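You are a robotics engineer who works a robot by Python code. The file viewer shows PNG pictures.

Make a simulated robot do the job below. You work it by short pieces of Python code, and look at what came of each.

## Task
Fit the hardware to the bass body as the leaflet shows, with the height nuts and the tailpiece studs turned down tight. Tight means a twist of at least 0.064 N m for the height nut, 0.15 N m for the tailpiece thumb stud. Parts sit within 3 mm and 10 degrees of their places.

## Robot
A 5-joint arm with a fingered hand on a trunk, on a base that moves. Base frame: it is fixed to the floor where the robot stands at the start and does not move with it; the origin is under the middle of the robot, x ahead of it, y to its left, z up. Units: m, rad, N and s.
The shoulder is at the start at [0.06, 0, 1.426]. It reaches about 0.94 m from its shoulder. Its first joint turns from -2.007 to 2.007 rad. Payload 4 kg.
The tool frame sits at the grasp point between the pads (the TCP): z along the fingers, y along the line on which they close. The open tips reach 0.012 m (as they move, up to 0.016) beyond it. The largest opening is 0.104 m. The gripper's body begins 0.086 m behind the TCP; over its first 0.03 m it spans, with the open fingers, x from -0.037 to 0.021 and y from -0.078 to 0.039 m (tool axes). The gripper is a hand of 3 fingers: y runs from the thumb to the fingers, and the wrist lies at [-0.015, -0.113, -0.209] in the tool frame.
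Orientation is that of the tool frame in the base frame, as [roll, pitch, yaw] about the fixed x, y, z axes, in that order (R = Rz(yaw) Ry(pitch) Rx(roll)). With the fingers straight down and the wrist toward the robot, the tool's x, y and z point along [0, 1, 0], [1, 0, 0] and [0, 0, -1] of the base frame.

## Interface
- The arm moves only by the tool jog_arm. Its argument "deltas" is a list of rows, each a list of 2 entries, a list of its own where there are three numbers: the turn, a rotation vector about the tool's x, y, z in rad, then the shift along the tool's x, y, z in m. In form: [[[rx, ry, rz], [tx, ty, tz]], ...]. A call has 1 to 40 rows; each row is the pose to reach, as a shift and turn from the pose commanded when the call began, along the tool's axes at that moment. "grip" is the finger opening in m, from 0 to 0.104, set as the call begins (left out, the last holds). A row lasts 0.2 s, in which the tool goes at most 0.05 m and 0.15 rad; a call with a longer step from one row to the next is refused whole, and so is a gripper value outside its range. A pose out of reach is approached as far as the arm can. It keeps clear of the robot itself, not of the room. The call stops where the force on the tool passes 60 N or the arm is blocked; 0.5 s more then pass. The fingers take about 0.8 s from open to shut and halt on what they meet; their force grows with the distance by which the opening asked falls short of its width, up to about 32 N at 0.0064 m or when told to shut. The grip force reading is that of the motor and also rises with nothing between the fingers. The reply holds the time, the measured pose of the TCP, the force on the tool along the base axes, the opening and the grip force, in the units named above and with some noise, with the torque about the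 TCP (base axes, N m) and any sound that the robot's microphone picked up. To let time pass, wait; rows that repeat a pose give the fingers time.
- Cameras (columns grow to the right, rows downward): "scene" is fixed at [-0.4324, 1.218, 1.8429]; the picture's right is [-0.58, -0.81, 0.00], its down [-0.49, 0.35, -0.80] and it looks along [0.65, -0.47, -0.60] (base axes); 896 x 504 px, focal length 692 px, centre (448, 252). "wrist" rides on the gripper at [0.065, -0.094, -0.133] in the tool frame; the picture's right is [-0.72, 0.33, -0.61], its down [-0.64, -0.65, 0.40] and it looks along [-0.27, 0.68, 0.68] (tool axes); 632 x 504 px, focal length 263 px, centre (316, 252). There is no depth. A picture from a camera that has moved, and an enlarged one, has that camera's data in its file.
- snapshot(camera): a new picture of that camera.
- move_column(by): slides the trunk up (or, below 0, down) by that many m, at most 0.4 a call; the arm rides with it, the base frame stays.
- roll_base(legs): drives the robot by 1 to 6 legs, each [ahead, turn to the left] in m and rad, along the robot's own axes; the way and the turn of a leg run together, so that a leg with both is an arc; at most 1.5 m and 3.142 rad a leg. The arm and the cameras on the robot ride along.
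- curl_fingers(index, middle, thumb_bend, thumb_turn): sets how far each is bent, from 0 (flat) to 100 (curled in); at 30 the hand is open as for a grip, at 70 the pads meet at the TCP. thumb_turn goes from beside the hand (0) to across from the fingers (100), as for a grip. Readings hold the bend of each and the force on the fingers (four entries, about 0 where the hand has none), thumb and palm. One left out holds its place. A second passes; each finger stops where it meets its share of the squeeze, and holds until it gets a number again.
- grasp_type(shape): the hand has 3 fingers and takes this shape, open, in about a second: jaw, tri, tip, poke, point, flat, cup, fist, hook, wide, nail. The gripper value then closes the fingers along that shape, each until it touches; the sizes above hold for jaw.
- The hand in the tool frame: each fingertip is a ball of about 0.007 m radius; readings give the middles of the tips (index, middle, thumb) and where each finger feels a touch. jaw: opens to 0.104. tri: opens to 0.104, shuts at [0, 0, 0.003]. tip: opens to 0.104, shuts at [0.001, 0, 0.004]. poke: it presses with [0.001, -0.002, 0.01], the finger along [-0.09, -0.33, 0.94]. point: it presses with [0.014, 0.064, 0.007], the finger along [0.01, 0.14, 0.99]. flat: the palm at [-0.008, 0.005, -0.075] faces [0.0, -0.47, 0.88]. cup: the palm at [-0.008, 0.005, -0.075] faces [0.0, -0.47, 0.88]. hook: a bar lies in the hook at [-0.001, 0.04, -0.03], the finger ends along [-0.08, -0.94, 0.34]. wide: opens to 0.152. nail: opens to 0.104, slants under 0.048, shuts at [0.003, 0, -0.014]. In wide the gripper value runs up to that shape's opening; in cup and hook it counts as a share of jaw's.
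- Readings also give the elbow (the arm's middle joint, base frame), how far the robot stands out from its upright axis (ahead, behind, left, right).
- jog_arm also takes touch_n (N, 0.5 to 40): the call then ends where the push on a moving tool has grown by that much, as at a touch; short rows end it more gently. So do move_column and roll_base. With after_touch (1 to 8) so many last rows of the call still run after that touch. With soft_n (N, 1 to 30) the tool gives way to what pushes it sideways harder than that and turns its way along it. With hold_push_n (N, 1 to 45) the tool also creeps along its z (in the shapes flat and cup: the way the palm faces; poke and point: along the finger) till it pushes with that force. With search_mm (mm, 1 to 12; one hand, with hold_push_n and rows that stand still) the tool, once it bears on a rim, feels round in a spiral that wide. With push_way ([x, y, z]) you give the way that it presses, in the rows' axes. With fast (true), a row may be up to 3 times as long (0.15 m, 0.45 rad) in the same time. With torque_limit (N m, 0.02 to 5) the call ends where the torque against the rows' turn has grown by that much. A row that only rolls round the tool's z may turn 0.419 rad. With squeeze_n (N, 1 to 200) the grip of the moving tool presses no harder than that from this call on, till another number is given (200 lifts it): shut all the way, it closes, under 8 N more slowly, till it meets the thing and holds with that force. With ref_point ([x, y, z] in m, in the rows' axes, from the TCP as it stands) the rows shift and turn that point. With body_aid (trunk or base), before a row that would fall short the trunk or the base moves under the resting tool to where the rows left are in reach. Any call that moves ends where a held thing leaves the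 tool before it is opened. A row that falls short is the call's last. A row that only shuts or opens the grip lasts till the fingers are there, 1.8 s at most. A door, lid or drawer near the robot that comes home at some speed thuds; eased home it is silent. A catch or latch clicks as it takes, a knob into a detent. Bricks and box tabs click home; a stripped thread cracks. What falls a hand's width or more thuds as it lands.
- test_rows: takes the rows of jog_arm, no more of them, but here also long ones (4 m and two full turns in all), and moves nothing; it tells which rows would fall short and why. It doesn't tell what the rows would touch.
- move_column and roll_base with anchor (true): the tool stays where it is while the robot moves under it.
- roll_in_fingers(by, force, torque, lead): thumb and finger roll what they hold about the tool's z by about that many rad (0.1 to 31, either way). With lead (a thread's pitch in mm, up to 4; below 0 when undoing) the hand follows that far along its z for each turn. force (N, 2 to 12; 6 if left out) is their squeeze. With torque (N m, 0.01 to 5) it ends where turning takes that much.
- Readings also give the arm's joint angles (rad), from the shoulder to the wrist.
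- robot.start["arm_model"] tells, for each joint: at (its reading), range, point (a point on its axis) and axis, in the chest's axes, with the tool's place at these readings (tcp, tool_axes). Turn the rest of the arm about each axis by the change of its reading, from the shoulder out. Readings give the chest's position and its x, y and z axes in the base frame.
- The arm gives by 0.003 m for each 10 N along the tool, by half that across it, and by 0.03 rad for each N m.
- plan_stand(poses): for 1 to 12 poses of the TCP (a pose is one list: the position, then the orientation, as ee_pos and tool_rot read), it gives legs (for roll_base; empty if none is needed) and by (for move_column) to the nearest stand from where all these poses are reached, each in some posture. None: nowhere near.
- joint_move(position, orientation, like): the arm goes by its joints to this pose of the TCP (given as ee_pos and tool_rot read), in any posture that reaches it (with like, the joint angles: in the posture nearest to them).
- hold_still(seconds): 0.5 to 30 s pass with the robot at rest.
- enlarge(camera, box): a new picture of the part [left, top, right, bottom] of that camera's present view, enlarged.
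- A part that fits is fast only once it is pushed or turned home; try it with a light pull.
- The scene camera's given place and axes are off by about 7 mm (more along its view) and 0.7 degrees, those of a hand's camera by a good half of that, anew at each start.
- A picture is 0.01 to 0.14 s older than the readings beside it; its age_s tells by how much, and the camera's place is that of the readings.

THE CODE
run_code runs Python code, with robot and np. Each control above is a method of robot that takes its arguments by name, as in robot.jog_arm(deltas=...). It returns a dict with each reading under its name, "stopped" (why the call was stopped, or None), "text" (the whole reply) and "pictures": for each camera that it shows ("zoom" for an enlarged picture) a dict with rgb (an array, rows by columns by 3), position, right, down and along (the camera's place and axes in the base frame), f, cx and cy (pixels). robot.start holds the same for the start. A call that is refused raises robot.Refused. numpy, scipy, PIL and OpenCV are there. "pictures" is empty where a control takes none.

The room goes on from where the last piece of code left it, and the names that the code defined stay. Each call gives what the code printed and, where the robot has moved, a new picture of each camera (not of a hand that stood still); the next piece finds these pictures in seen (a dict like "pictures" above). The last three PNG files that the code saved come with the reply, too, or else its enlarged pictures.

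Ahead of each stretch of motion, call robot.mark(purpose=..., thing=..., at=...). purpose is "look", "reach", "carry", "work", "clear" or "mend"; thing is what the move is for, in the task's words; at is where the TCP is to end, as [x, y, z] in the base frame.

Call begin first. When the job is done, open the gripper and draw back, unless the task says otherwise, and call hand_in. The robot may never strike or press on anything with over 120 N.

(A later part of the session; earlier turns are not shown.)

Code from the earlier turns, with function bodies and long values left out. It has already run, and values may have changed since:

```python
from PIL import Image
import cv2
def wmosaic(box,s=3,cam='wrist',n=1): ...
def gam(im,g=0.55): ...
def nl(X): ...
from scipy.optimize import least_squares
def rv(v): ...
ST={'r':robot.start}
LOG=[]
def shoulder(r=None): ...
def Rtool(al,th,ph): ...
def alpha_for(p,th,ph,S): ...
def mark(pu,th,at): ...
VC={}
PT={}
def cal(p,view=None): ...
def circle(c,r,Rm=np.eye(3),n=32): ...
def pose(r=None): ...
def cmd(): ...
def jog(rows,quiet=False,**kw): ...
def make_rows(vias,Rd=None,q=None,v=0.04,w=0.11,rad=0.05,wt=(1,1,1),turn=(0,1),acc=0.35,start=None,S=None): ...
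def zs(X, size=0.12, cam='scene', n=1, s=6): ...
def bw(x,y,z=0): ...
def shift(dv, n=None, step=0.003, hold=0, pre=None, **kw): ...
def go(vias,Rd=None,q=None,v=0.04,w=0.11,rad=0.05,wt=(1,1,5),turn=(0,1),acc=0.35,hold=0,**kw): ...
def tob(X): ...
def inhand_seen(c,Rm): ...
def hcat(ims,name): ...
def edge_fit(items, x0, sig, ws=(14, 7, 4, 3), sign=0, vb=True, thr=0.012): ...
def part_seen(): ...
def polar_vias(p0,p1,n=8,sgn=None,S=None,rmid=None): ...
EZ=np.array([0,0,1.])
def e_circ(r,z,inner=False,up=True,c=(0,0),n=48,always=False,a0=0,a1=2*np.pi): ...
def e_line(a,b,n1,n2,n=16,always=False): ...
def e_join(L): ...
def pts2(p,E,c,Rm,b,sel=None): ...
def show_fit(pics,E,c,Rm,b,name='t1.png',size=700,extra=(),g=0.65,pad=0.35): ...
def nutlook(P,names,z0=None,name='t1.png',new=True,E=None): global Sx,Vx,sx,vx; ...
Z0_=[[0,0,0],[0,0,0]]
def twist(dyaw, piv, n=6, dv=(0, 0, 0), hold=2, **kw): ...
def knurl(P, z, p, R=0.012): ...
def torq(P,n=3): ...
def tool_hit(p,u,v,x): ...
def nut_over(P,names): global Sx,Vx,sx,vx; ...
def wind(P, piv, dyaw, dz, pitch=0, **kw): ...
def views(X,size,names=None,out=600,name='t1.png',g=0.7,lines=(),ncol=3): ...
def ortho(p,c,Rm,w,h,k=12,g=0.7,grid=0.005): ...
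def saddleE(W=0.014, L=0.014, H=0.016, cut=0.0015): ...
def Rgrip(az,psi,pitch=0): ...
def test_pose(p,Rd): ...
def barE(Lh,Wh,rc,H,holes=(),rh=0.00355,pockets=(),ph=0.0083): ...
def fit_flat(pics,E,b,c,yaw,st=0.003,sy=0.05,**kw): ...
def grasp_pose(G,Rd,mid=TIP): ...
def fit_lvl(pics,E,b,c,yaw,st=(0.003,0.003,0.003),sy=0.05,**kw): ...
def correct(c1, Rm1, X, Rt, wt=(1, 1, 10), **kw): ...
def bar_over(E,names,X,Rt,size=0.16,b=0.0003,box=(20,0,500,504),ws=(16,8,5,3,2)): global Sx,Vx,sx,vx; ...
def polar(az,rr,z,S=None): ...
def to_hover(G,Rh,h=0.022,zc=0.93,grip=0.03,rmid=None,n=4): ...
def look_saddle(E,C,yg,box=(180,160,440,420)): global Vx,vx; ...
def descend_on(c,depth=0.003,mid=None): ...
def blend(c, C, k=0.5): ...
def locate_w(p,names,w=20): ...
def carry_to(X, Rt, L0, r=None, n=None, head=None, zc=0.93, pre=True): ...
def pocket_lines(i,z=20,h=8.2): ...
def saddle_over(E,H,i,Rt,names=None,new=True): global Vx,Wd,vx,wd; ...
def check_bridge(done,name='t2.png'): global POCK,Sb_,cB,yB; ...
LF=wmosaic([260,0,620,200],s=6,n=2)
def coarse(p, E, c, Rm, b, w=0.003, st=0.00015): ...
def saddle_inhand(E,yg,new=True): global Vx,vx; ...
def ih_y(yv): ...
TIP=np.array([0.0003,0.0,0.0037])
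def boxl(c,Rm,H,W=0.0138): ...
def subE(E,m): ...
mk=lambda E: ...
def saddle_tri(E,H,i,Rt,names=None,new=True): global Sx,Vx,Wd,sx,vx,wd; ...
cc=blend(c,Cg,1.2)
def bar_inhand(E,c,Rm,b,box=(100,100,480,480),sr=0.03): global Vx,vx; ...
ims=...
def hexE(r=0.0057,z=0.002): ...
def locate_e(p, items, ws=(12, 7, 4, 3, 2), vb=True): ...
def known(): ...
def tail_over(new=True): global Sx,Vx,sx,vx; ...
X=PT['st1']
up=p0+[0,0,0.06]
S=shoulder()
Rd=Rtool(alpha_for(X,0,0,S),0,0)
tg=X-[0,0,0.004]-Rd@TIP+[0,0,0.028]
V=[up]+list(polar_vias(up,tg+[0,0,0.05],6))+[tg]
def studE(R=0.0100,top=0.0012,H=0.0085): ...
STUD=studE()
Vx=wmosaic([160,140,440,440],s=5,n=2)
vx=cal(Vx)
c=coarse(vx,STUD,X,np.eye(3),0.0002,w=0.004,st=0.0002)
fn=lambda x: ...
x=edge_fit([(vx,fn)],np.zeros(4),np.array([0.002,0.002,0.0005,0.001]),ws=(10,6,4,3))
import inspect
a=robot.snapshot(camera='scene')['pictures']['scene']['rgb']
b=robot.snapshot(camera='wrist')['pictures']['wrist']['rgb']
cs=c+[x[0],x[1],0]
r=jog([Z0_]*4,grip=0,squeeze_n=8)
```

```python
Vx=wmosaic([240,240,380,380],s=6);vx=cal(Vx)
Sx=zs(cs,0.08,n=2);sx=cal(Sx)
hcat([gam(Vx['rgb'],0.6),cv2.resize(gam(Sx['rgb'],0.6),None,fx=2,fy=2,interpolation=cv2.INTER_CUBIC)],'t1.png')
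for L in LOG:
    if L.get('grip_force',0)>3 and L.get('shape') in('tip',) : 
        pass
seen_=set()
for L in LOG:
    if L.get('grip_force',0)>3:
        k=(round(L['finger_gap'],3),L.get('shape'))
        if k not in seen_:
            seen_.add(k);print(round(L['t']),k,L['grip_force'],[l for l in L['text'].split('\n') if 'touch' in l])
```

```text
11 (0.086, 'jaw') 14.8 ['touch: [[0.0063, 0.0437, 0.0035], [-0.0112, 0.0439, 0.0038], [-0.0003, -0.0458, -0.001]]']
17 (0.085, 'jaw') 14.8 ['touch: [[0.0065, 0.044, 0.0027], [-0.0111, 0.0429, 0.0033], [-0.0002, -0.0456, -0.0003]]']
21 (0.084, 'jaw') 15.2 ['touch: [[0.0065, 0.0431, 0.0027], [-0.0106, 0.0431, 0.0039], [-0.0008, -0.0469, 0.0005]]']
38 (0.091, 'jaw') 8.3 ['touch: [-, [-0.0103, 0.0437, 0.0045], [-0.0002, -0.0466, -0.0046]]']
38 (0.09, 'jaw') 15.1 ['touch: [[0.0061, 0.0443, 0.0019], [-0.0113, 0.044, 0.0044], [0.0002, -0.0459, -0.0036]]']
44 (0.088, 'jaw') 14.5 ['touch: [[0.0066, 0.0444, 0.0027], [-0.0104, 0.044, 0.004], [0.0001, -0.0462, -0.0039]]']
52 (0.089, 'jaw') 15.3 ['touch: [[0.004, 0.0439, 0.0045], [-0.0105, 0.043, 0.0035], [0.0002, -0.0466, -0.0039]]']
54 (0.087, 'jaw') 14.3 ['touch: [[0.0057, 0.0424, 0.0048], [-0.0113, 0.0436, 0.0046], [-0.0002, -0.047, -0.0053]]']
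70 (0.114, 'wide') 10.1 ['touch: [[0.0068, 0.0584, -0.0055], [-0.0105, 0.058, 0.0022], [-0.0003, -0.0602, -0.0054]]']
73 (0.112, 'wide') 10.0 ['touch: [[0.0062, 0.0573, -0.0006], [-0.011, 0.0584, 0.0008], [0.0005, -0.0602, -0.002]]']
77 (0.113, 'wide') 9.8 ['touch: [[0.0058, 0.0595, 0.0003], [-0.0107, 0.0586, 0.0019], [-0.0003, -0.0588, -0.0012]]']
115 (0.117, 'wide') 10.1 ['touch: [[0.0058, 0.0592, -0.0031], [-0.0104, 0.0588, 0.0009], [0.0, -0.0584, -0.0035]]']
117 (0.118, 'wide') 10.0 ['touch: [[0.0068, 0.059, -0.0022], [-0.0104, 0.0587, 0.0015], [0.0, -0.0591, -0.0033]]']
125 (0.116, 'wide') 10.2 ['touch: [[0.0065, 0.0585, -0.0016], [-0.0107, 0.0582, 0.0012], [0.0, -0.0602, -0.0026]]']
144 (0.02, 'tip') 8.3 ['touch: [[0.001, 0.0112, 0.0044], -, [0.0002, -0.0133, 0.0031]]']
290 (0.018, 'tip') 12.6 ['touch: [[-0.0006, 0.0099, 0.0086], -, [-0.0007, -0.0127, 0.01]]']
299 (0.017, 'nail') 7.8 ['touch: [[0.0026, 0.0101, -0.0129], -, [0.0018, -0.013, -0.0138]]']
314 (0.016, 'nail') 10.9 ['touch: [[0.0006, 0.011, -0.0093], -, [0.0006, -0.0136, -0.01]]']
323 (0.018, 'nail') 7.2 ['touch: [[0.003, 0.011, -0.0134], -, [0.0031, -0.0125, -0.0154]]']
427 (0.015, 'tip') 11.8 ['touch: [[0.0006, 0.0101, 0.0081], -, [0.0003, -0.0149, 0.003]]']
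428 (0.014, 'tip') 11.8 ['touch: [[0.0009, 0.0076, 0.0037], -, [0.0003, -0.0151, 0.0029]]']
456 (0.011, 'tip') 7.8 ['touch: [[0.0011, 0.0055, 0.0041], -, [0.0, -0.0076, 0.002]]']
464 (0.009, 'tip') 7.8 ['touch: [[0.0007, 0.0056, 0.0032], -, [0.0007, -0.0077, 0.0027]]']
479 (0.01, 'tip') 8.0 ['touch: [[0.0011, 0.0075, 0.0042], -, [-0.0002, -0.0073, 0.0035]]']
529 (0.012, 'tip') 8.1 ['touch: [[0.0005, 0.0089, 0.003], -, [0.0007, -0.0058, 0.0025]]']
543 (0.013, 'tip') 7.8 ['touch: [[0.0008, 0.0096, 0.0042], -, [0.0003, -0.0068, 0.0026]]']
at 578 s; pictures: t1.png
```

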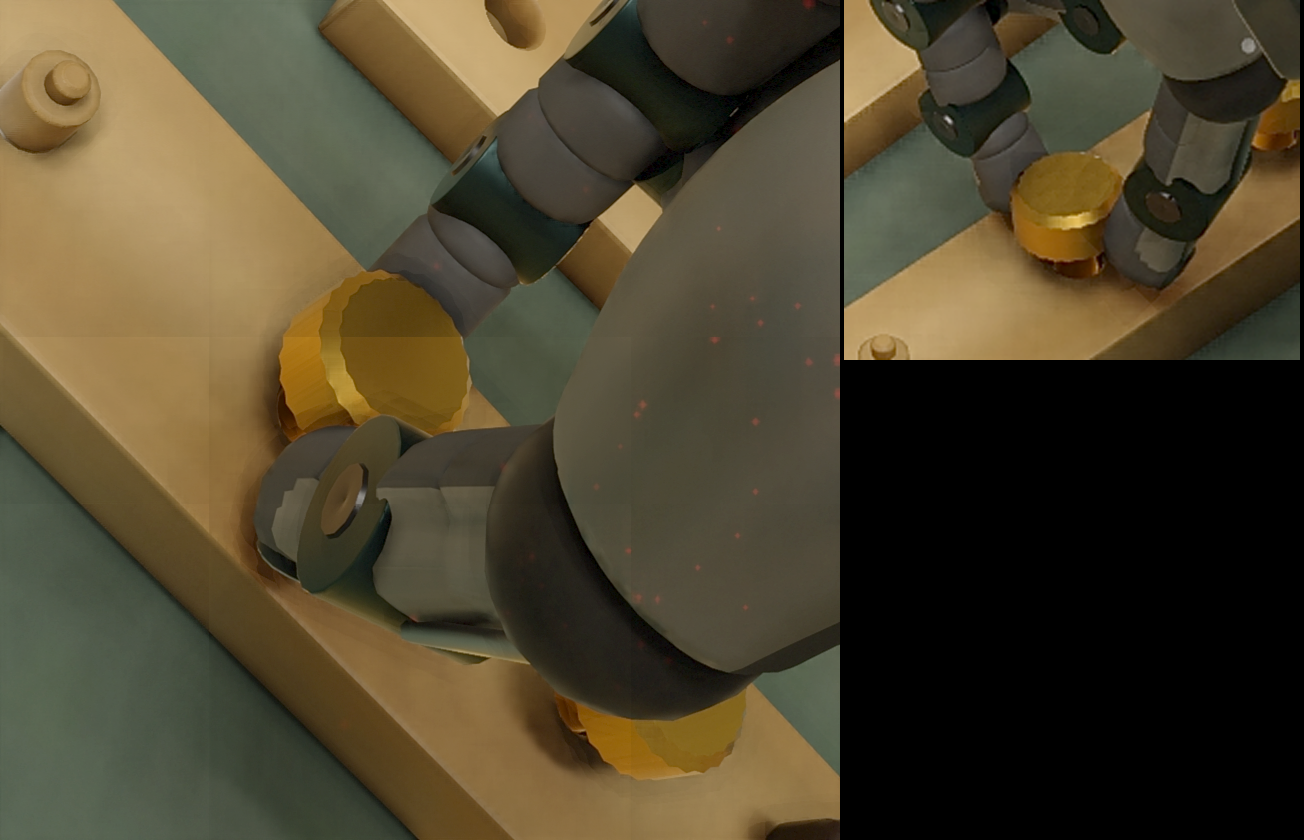

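```python
VC['now']=np.zeros(6)
def stfn(c0):
    return lambda x:(studE(R=0.0095+x[3],top=0.0012,H=0.0085+x[4]),c0+x[:3],np.eye(3),0.0004)
for pic in (vx,sx):
    c0=coarse(pic,STUD,cs,np.eye(3),0.0004)
    print(c0)
fn=stfn(cs)
xx=edge_fit([(vx,fn),(sx,fn)],np.zeros(5),np.array([0.003,0.003,0.003,0.002,0.002]),ws=(20,12,8,5,3,2))
print(np.round(xx*1000,2),cs+xx[:3])
E_=fn(xx)[0]
show_fit([vx,sx],E_,cs+xx[:3],np.eye(3),0.0004,size=900,pad=0.6)
pp,RR=pose();print('top in tool',np.round(RR.T@(cs+xx[:3]-pp)*1000,2))
```

```text
[0.4854 0.6315 0.8519]
[0.4858 0.6321 0.8518]
edge fit n 62 inl 52 med 0.44 sd [0.34 0.11 0.45 0.09 0.3 ]
[1.09 0.81 0.76 0.04 1.85] [0.4858 0.6315 0.8523]
top in tool [ 2.23  0.88 -1.41]
at 578 s; pictures: t1.png
```

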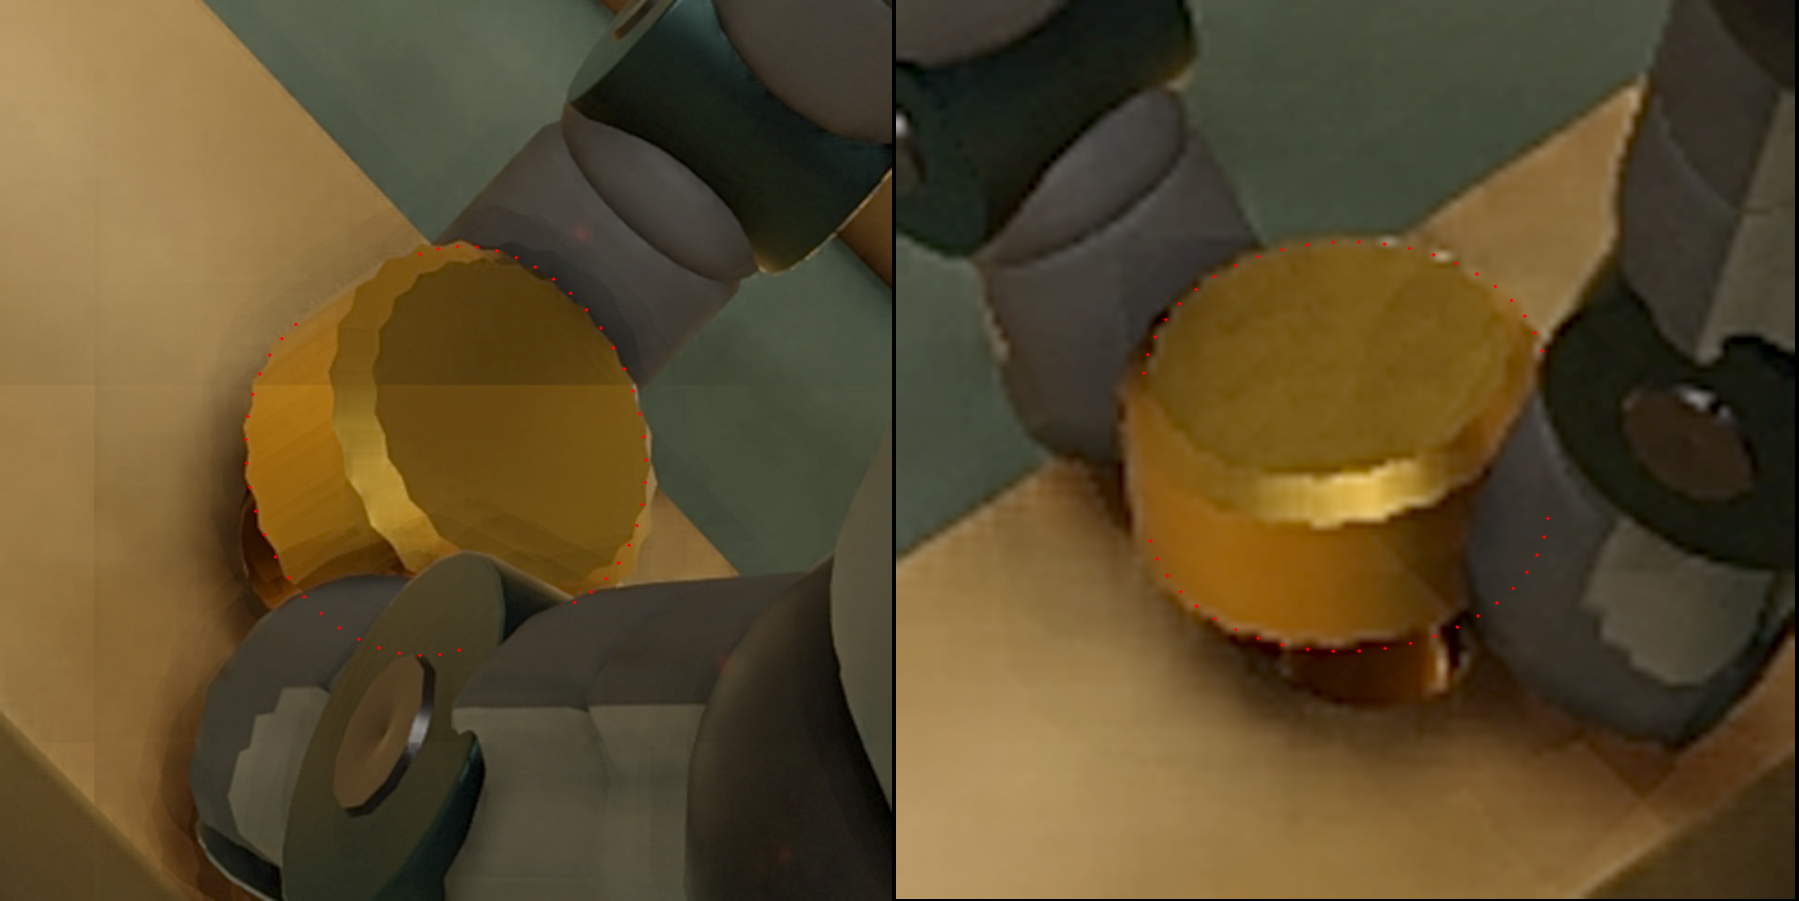

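```python
pp,RR=pose();ST['ih']=(RR.T@(cs+xx[:3]-pp),RR.T@np.eye(3))
PN=bw(-42,118,0);PF=bw(42.1,118,0)
mark('carry','tailpiece thumb stud',PF+EZ*0.03)
p0,Rc=cmd()
go([p0+[0,0,0.045]],v=0.012)
c,Rm=part_seen()
Vx=wmosaic([240,240,380,380],s=6);vx=cal(Vx)
Sx=zs(c-EZ*0.012,0.09,n=2);sx=cal(Sx)
hcat([gam(Vx['rgb'],0.6),cv2.resize(gam(Sx['rgb'],0.6),None,fx=2,fy=2,interpolation=cv2.INTER_CUBIC)],'t1.png')
```

```text
t 579.6 p [0.4867 0.6284 0.8949] yawY 18.81 z [ 0.0037 -0.003 ] F [0.7, 0.2, 0.0] T [0.02, -0.02, 0.02] gap 0.0135 gf 7.8 ff [7.8, 0.0, 0.1, 0.0, 7.6, 0.0] | touch: [[0.0007, 0.0078, 0.0039], -, [0.0007, -0.0102, 0.003]]
at 580 s; pictures: scene, wrist, t1.png
```

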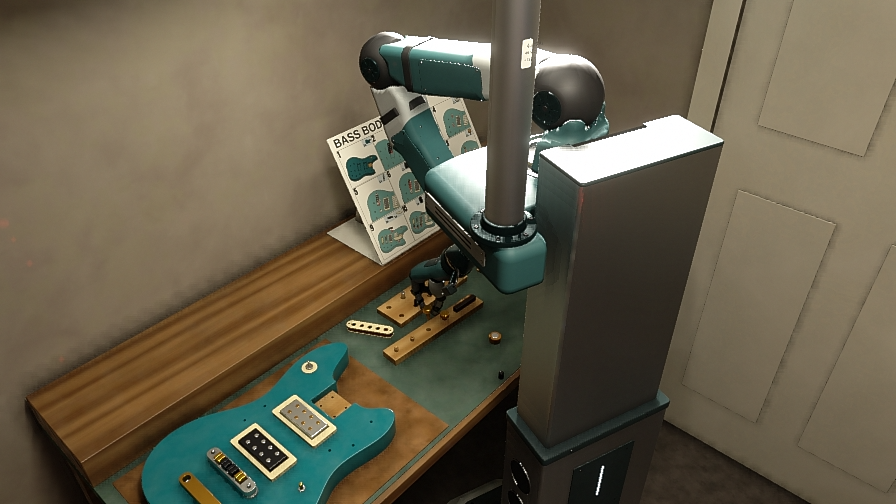

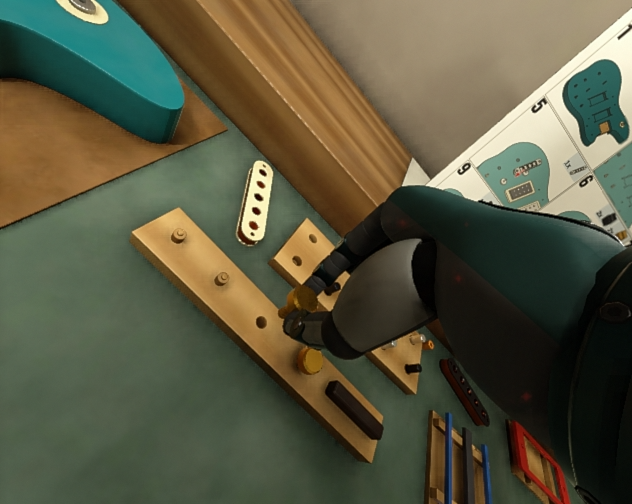

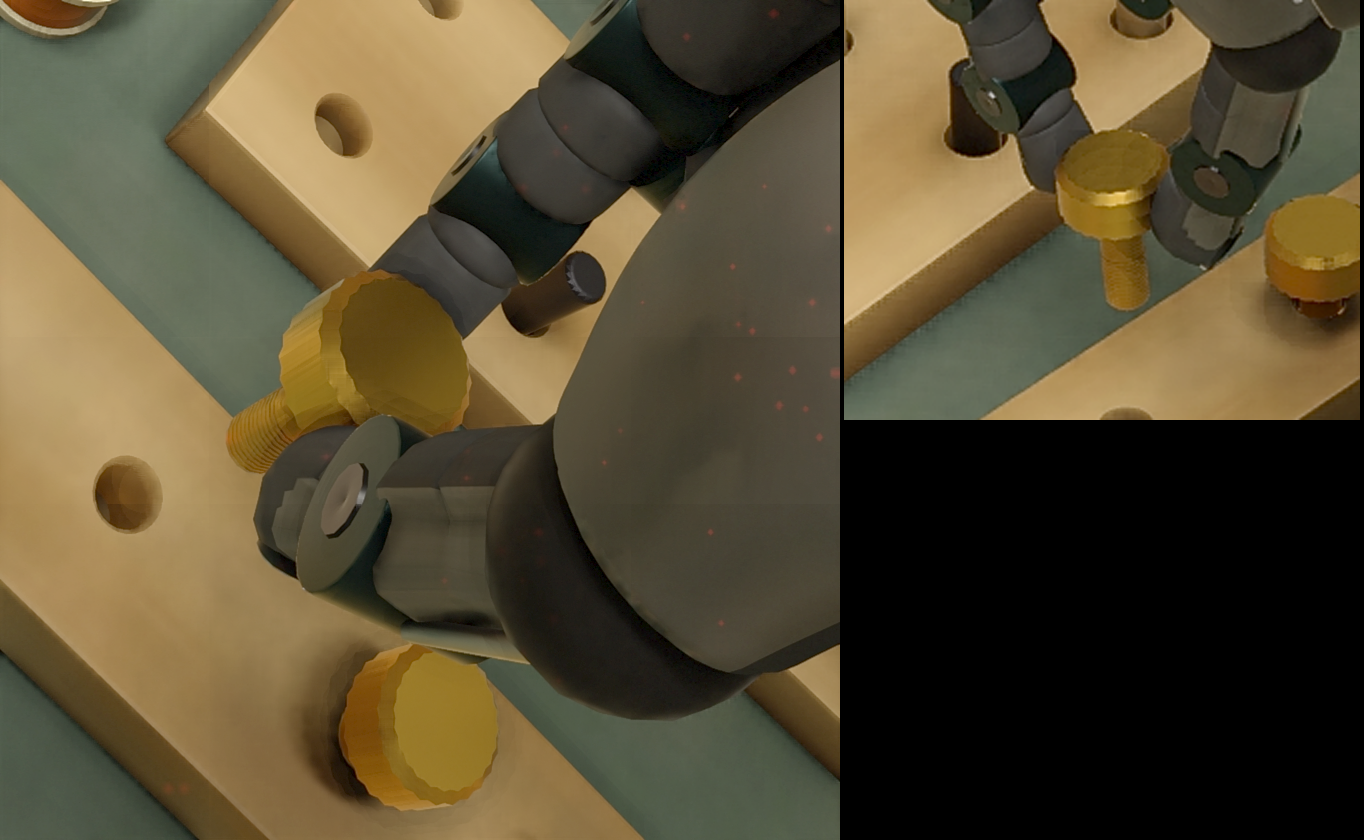

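```python
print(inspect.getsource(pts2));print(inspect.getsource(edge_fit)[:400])
def e_sil(p,c,Rm,r,z0,z1,n=12,sides=(1,-1),cxy=(0,0)):
    o=Rm.T@(np.array(p['position'])-c);o=o[:2]-np.array(cxy);d=np.linalg.norm(o);a0=np.arctan2(o[1],o[0]);L=[]
    for s in sides:
        a=a0+s*np.arccos(r/d);u=np.array([np.cos(a),np.sin(a),0]);t=np.r_[o/d,0]
        L.append(e_line(np.r_[cxy,z0]+r*u,np.r_[cxy,z1]+r*u,t,-t,n=n,always=True))
    return e_join(L)
def stud2(p,c,Rm,R=0.009,H=0.010,L=0.022,r=0.004,hid=0.008):
    return e_join([e_circ(R,-0.0012,n=48),e_circ(R,-H,up=False,n=48),e_sil(p,c,Rm,R,-0.002,-H+0.001,n=5),e_sil(p,c,Rm,r,-H-hid,-H-L+0.001),e_circ(r,-H-L,up=False,n=32)])
c,Rm=part_seen()
def mk(p,c,Rm):
    E0=None
    return lambda x:(stud2(p,c,Rm,R=0.0092+x[5],H=0.010+x[6],L=0.022+x[7],r=0.004+x[8]),c+x[:3],rv(np.r_[x[3:5],0])@Rm,0.0004)
# let the scene picture shift by itself
def mk2(p,c,Rm):
    f=mk(p,c,Rm)
    def g(x):
        E,cc,R_,b=f(x);return E,cc+x[9]*np.array(p['right'])+x[10]*np.array(p['down']),R_,b
    return g
f1,f2=mk(vx,c,Rm),mk2(sx,c,Rm)
xx=edge_fit([(vx,f1),(sx,f2)],np.zeros(11),np.array([0.002,0.002,0.002,0.1,0.1,0.001,0.001,0.003,0.0005,0.001,0.001]),ws=(24,16,12,8,5,3,2))
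print(np.round(xx*1000,2))
ims=[]
for p,f in((vx,f1),(sx,f2)):
    E,cc,R_,b=f(xx);show_fit([p],E,cc,R_,b,name='t2.png',size=900,pad=0.25);ims.append(np.array(Image.open('t2.png')))
hcat(ims,'t1.png');os.remove('t2.png') if 'os' in globals() else None
E,cc,R_,b=f1(xx);inhand_seen(cc,R_);print('axis',R_[:,2], 'in tool',pose()[1].T@R_[:,2])
```

```text
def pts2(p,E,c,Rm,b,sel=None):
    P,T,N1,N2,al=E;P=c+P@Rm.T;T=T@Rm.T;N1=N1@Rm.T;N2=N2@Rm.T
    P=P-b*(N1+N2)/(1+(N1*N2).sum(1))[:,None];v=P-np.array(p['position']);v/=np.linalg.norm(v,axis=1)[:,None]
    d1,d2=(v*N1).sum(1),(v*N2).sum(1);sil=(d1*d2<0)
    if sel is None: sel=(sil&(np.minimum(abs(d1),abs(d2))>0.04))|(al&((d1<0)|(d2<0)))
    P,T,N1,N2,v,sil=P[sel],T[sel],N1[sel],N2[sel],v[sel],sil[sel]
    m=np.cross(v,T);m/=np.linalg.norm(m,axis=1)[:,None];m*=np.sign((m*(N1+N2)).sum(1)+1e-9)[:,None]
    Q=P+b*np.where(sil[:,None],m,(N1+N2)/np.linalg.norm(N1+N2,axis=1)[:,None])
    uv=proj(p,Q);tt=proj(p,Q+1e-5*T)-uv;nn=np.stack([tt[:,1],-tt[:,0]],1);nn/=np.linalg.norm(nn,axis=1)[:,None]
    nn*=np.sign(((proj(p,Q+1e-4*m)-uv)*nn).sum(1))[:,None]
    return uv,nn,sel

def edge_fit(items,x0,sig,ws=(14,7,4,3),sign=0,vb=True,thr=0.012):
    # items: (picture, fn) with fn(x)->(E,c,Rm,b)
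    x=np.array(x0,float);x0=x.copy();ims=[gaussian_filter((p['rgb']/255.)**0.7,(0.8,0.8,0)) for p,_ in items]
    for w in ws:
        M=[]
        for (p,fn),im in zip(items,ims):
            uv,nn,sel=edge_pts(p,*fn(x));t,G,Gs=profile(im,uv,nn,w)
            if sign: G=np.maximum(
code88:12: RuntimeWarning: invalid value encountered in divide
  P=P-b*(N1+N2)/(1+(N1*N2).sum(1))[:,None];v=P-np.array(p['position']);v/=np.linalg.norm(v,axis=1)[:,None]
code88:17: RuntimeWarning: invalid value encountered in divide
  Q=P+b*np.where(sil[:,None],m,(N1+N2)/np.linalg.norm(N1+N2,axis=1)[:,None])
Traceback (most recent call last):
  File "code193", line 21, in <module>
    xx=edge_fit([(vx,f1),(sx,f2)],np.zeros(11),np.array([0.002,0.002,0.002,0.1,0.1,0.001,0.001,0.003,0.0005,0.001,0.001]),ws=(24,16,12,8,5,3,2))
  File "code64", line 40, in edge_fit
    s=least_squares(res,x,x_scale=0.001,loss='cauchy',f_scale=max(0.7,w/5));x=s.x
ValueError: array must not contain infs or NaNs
at 580 s; pictures: none, as the robot has not moved
```

```python
import os
def e_sil(p,c,Rm,r,z0,z1,n=12,sides=(1,-1),cxy=(0,0)):
    o=Rm.T@(np.array(p['position'])-c);o=o[:2]-np.array(cxy);d=np.linalg.norm(o);a0=np.arctan2(o[1],o[0]);L=[]
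    for s in sides:
        a=a0+s*np.arccos(r/d);u=np.array([np.cos(a),np.sin(a),0]);t=np.cross(EZ,u)
        L.append(e_line(np.r_[cxy,z0]+r*u,np.r_[cxy,z1]+r*u,(u+0.25*t)/np.hypot(1,.25),(u-0.25*t)/np.hypot(1,.25),n=n,always=True))
    return e_join(L)
xx=edge_fit([(vx,f1),(sx,f2)],np.zeros(11),np.array([0.002,0.002,0.002,0.1,0.1,0.001,0.001,0.003,0.0005,0.001,0.001]),ws=(24,16,12,8,5,3,2))
print(np.round(xx*1000,2))
def showf(items,xx,size=900,pad=0.25,extra=()):
    ims=[]
    for p,f in items:
        E,cc,R_,b=f(xx);show_fit([p],E,cc,R_,b,name='t2.png',size=size,pad=pad,extra=extra);ims.append(np.array(Image.open('t2.png')))
    os.remove('t2.png');hcat(ims,'t1.png')
showf(((vx,f1),(sx,f2)),xx)
E,cc,R_,b=f1(xx);inhand_seen(cc,R_);print('axis',R_[:,2], 'in tool',pose()[1].T@R_[:,2])
```

```text
edge fit n 140 inl 125 med 0.3 sd [ 0.67  0.18  0.76  4.91 13.19  0.07  0.27  0.44  0.06  0.2   0.24]
[ -0.31   0.2    0.09 -52.14  45.48   0.9   -0.98  -0.09  -0.16   0.34  -0.36]
in hand (seen) mm [ 2.52  0.65 -1.5 ] [ 3.22 -2.5  18.95] lag mm [-0.62 -0.94 -0.5 ]
axis [0.0469 0.0543 0.9974] in tool [ 0.0336  0.0623 -0.9975]
at 580 s; pictures: t1.png
```

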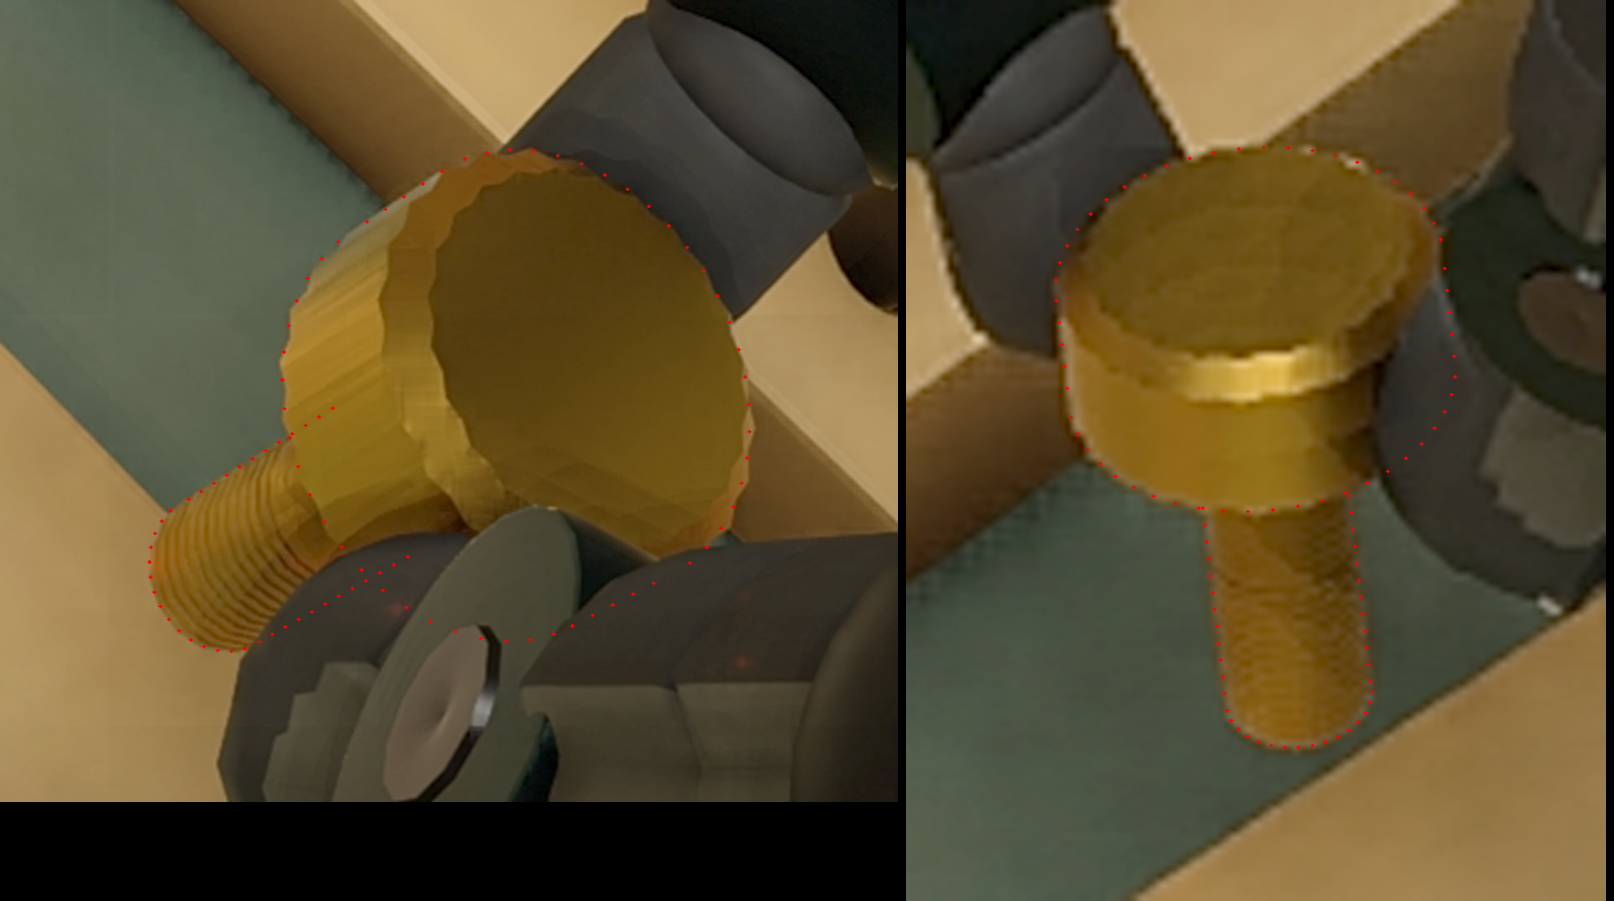

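```python
SD=dict(R=0.0101,H=0.009,L=0.022,r=0.00387)
STIP=np.array([0,0,-0.031])
def upright(Rm):
    z=Rm[:,2];a=np.cross(z,EZ);return rv(a/max(np.linalg.norm(a),1e-9)*np.arccos(np.clip(z[2],-1,1)))@Rm
def aim_axis(X,ref):
    t,Q=ST['ih'];tr=t+Q@np.array(ref);S=shoulder()
    def res(y):
        Rf=Rtool(alpha_for(y[:3],y[3],y[4],S),y[3],y[4]);return np.r_[y[:3]+Rf@tr-X,0.1*(Rf@Q[:,2])[:2]]
    s=least_squares(res,np.r_[X+EZ*0.03,0,0],x_scale=0.01);print('aim',s.x[:3],np.degrees(s.x[3:]),'res',np.abs(s.fun).max())
    return s.x[:3],s.x[3:]
p,q=aim_axis(PF+EZ*0.021,STIP)
p0,Rc=cmd()
top=np.r_[p[:2],0.945]
V=polar_vias(np.r_[p0[:2],0.945],top,6)
V=[np.r_[p0[:2]*0.5+V[0][:2]*0.5,0.935]]+V+[p]
rows=make_rows(V,q=q,rad=0.03,turn=(0,0.8));print(len(rows),robot.test_rows(deltas=rows)['text'])
print([np.round(nl(v)[:2],3) for v in V])
```

```text
aim [0.3761 1.1715 0.9147] [-3.609   2.9551] res 6.661338147750939e-16
18 every row is in reach
fingertips at the last pose, as now bent (base frame): [[0.38, 1.184, 0.912], [0.385, 1.163, 0.972], [0.372, 1.156, 0.911]]
[array([0.651, 0.525]), array([0.678, 0.556]), array([0.716, 0.634]), array([0.735, 0.728]), array([0.732, 0.831]), array([0.703, 0.939]), array([0.647, 1.046]), array([0.647, 1.046])]
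at 580 s; pictures: scene, wrist
```

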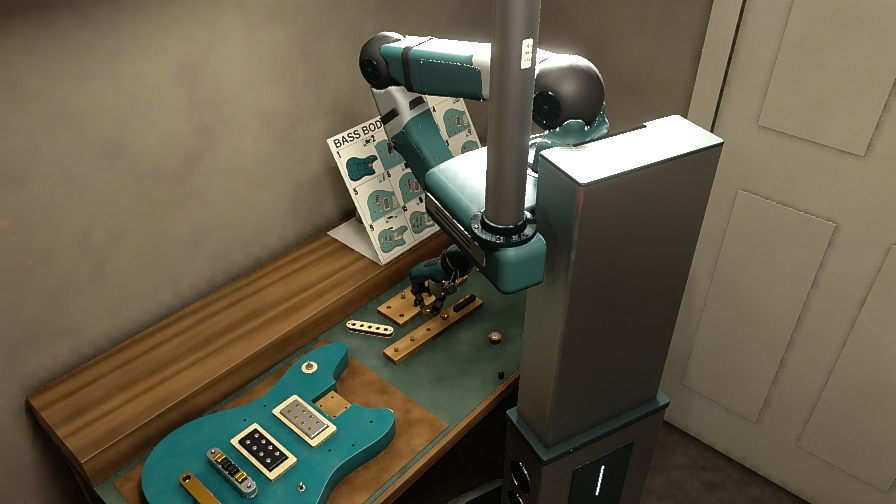

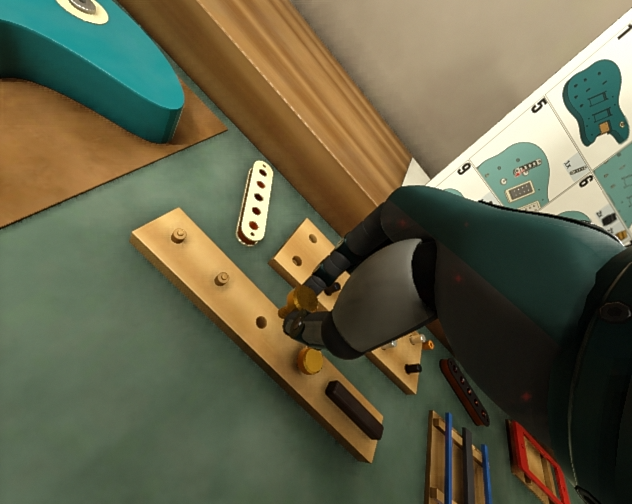

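```python
V=[np.r_[p0[:2]+(top[:2]-p0[:2])*0.1,0.945],top,p]
rows=make_rows(V,q=q,rad=0.03,turn=(0,0.8));t=robot.test_rows(deltas=rows)['text'];print(len(rows),t)
if t.startswith('every'):
    jog(rows)
    def stud_fn(p,c,Rm,sh=False):
        E=stud2(p,c,Rm,**SD)
        def g(x):
            cc=c+x[:3]
            if sh: cc=cc+x[5]*np.array(p['right'])+x[6]*np.array(p['down'])
            return E,cc,rv(np.r_[x[3:5],0])@Rm,0.0004
        return g
    Vx=wmosaic([60,100,440,504],s=4);Sx=zs(PF+EZ*0.025,0.10,n=2)
    vx=locate_e(Vx,known());sx=cal(Sx)
    c,Rm=part_seen();print('by hand: top',tob(c),'tip',tob(c+Rm@STIP))
    hcat([gam(Vx['rgb'],0.7)[::2,::2],gam(Sx['rgb'],0.7)],'t3.png')
    it=((vx,stud_fn(vx,c,Rm)),(sx,stud_fn(sx,c,Rm,True)))
    xx=edge_fit(it,np.zeros(7),np.array([0.002,0.002,0.002,0.03,0.03,0.0005,0.0005]),ws=(12,8,5,3,2));print(np.round(xx*1000,2))
    _,c1,Rm1,_=it[0][1](xx);print('seen: top',tob(c1),'tip',tob(c1+Rm1@STIP))
    showf(it,xx,extra=[circle(PF+EZ*0.014,0.0065),circle(PF+EZ*0.0024,0.004)],pad=0.2)
```

```text
17 would fall short: row 6, 7, 8, 9, 10, 11, 12, 13, 14, 15, 16, 17 (row 6: the arm would meet the robot's body; short by 0.019 m and 0.052 rad; another posture of the arm reaches the last pose; with body_aid the robot looks for a place from which the rows are in reach)
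fingertips at the last pose, as now bent (base frame): [[0.38, 1.184, 0.912], [0.385, 1.163, 0.972], [0.372, 1.156, 0.911]]
at 580 s; pictures: scene, wrist
```

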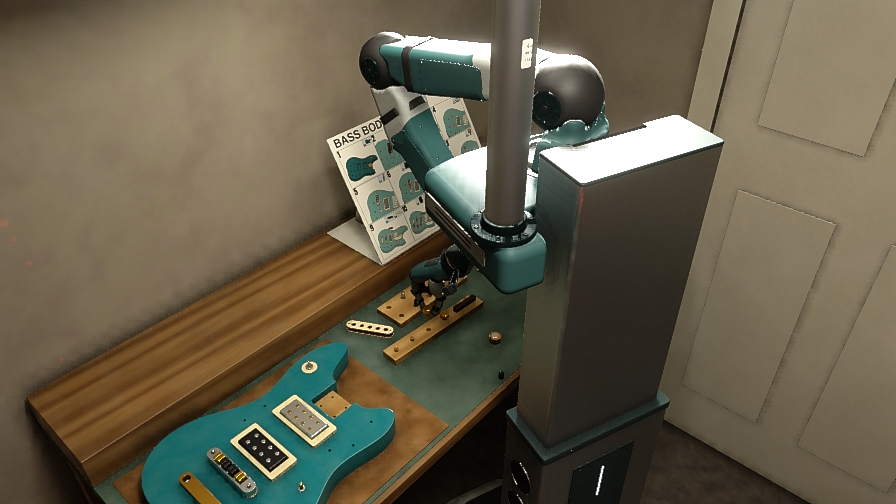

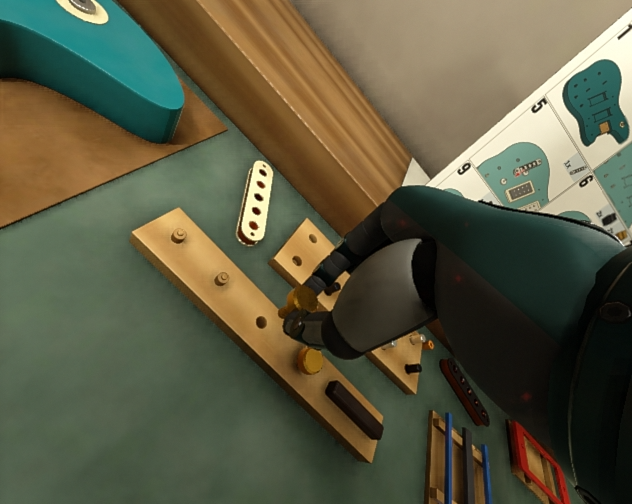

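```python
V=polar_vias(np.r_[p0[:2],0.945],top,6)
V=[np.r_[p0[:2]*0.5+V[0][:2]*0.5,0.935]]+V+[p]
rows=make_rows(V,q=q,rad=0.03,turn=(0,0.8));t=robot.test_rows(deltas=rows)['text'];print(len(rows),t)
def stud_fn(p,c,Rm,sh=False):
    E=stud2(p,c,Rm,**SD)
    def g(x):
        cc=c+x[:3]
        if sh: cc=cc+x[5]*np.array(p['right'])+x[6]*np.array(p['down'])
        return E,cc,rv(np.r_[x[3:5],0])@Rm,0.0004
    return g
def stud_over(P,scene=True,new=True,sr=0.03):
    global Vx,Sx,vx,sx
    if new:
        Vx=wmosaic([60,100,440,504],s=4)
        if scene: Sx=zs(P+EZ*0.025,0.10,n=2)
    vx=locate_e(Vx,known())
    c,Rm=part_seen();print('by hand: top',tob(c),'tip',tob(c+Rm@STIP))
    it=[(vx,stud_fn(vx,c,Rm))]
    if scene: sx=cal(Sx);it.append((sx,stud_fn(sx,c,Rm,True)))
    xx=edge_fit(it,np.zeros(7),np.array([0.002,0.002,0.002,sr,sr,0.0005,0.0005]),ws=(12,8,5,3,2));print(np.round(xx*1000,2))
    _,c1,Rm1,_=it[0][1](xx);print('seen: top',tob(c1),'tip',tob(c1+Rm1@STIP))
    showf(it,xx,extra=[circle(P+EZ*0.014,0.0065),circle(P+EZ*0.0024,0.004)],pad=0.2)
    return c1,Rm1
if t.startswith('every'):
    jog(rows)
    c1,Rm1=stud_over(PF)
```

```text
18 every row is in reach
fingertips at the last pose, as now bent (base frame): [[0.38, 1.184, 0.912], [0.385, 1.163, 0.972], [0.372, 1.156, 0.911]]
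t 583.6 p [0.3768 1.1719 0.9155] yawY 75.11 z [-0.0176  0.0703] F [-0.3, 0.2, -0.1] T [0.0, -0.01, -0.01] gap 0.0135 gf 8.1 ff [7.4, 0.1, 0.0, 0.0, 7.3, 0.1] | touch: [[0.0014, 0.0094, 0.0043], -, [0.0008, -0.0107, 0.0032]]
  locate [ 0.84 -0.91  1.01 -0.02 -0.09  0.19] n 67 inl 57 med 0.37
by hand: top [ 42.9001 116.9602  54.0186] tip [ 42.8924 117.0235  23.0186]
edge fit n 134 inl 125 med 0.34 sd [0.27 0.29 0.43 3.82 4.12 0.25 0.23]
[ 0.17  0.37 -0.48 -5.61 -4.53  0.66 -0.12]
seen: top [ 43.1571 117.2821  53.5428] tip [ 43.2439 117.143   22.5433]
at 584 s; pictures: scene, wrist, t1.png
```

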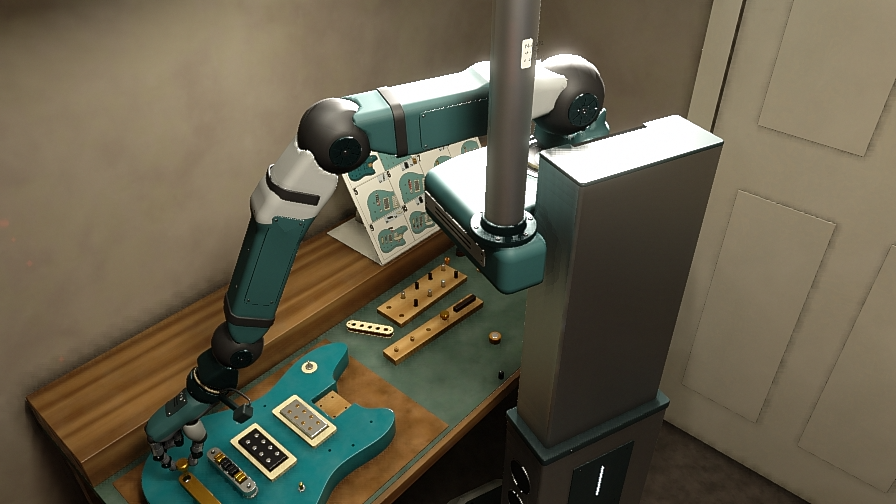

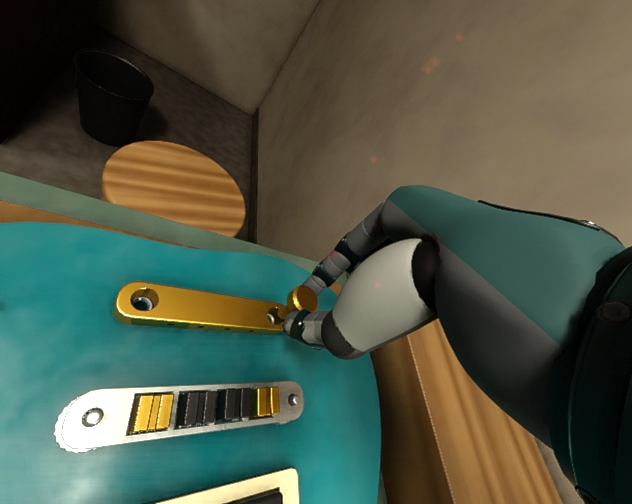

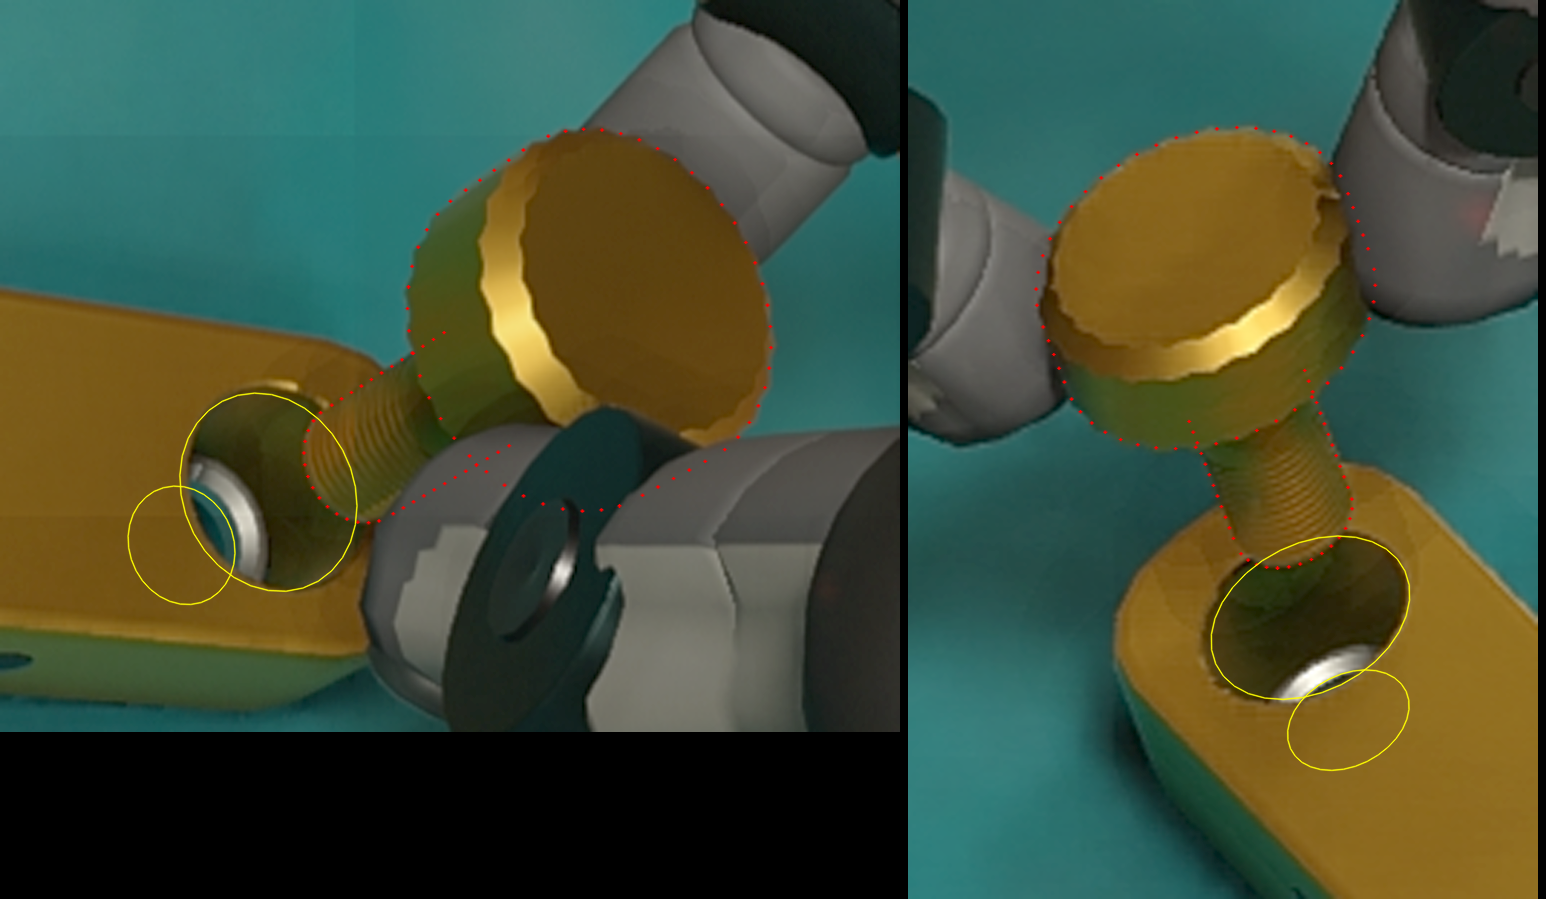

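```python
inhand_seen(c1,Rm1)
tip=c1+Rm1@STIP;d=PF-tip;d[2]=0
shift([0,0,-0.016],n=4,pre=d)
Vx=wmosaic([60,100,440,504],s=4);Sx=zs(PF+EZ*0.015,0.10,n=2)
vx=locate_e(Vx,known());sx=cal(Sx);c,Rm=part_seen();print('by hand: top',tob(c),'tip',tob(c+Rm@STIP))
HEAD=lambda p,c,Rm: e_join([e_circ(0.0101,-0.0012,n=48),e_circ(0.0101,-0.009,up=False,n=48),e_sil(p,c,Rm,0.0101,-0.002,-0.008,n=5)])
def head_fit(c,Rm,scene=True,sr=0.01,st=0.002):
    def mk(p,sh):
        E=HEAD(p,c,Rm)
        return lambda x:(E,c+x[:3]+(x[5]*np.array(p['right'])+x[6]*np.array(p['down']) if sh else 0),rv(np.r_[x[3:5],0])@Rm,0.0004)
    it=[(vx,mk(vx,False))]+([(sx,mk(sx,True))] if scene else [])
    xx=edge_fit(it,np.zeros(7),np.array([st,st,st,sr,sr,0.0005,0.0005]),ws=(12,8,5,3,2))
    _,c1,Rm1,_=it[0][1](xx);print('seen: top',tob(c1),'tip',tob(c1+Rm1@STIP),np.round(xx[5:]*1000,2));showf(it,xx,pad=0.5);return c1,Rm1
c1,Rm1=head_fit(c,Rm)
```

```text
in hand (seen) mm [ 2.44  1.03 -1.01] [ 3.41 -2.87 18.94] lag mm [ 0.8  -1.04  2.01]
t 584.7 p [0.3741 1.172  0.8984] yawY 75.11 z [-0.0183  0.0716] F [-0.3, 0.2, -0.4] T [-0.01, -0.02, -0.03] gap 0.0135 gf 7.9 ff [7.4, 0.0, 0.0, 0.0, 7.4, 0.1] | touch: [[0.0005, 0.0088, 0.0038], -, [0.0018, -0.0117, 0.0032]]
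  locate [-0.6   0.16  2.97  0.02  0.03 -4.78] n 59 inl 48 med 0.55
by hand: top [ 39.9253 118.1252  38.7783] tip [ 39.9787 118.0263   7.7785]
edge fit n 81 inl 74 med 0.39 sd [ 0.3   0.35  0.5  13.17  8.85  0.33  0.27]
seen: top [ 39.8645 117.9547  38.8868] tip [ 39.9674 117.9643   7.887 ] [0.07 0.44]
at 585 s; pictures: scene, wrist, t1.png
```

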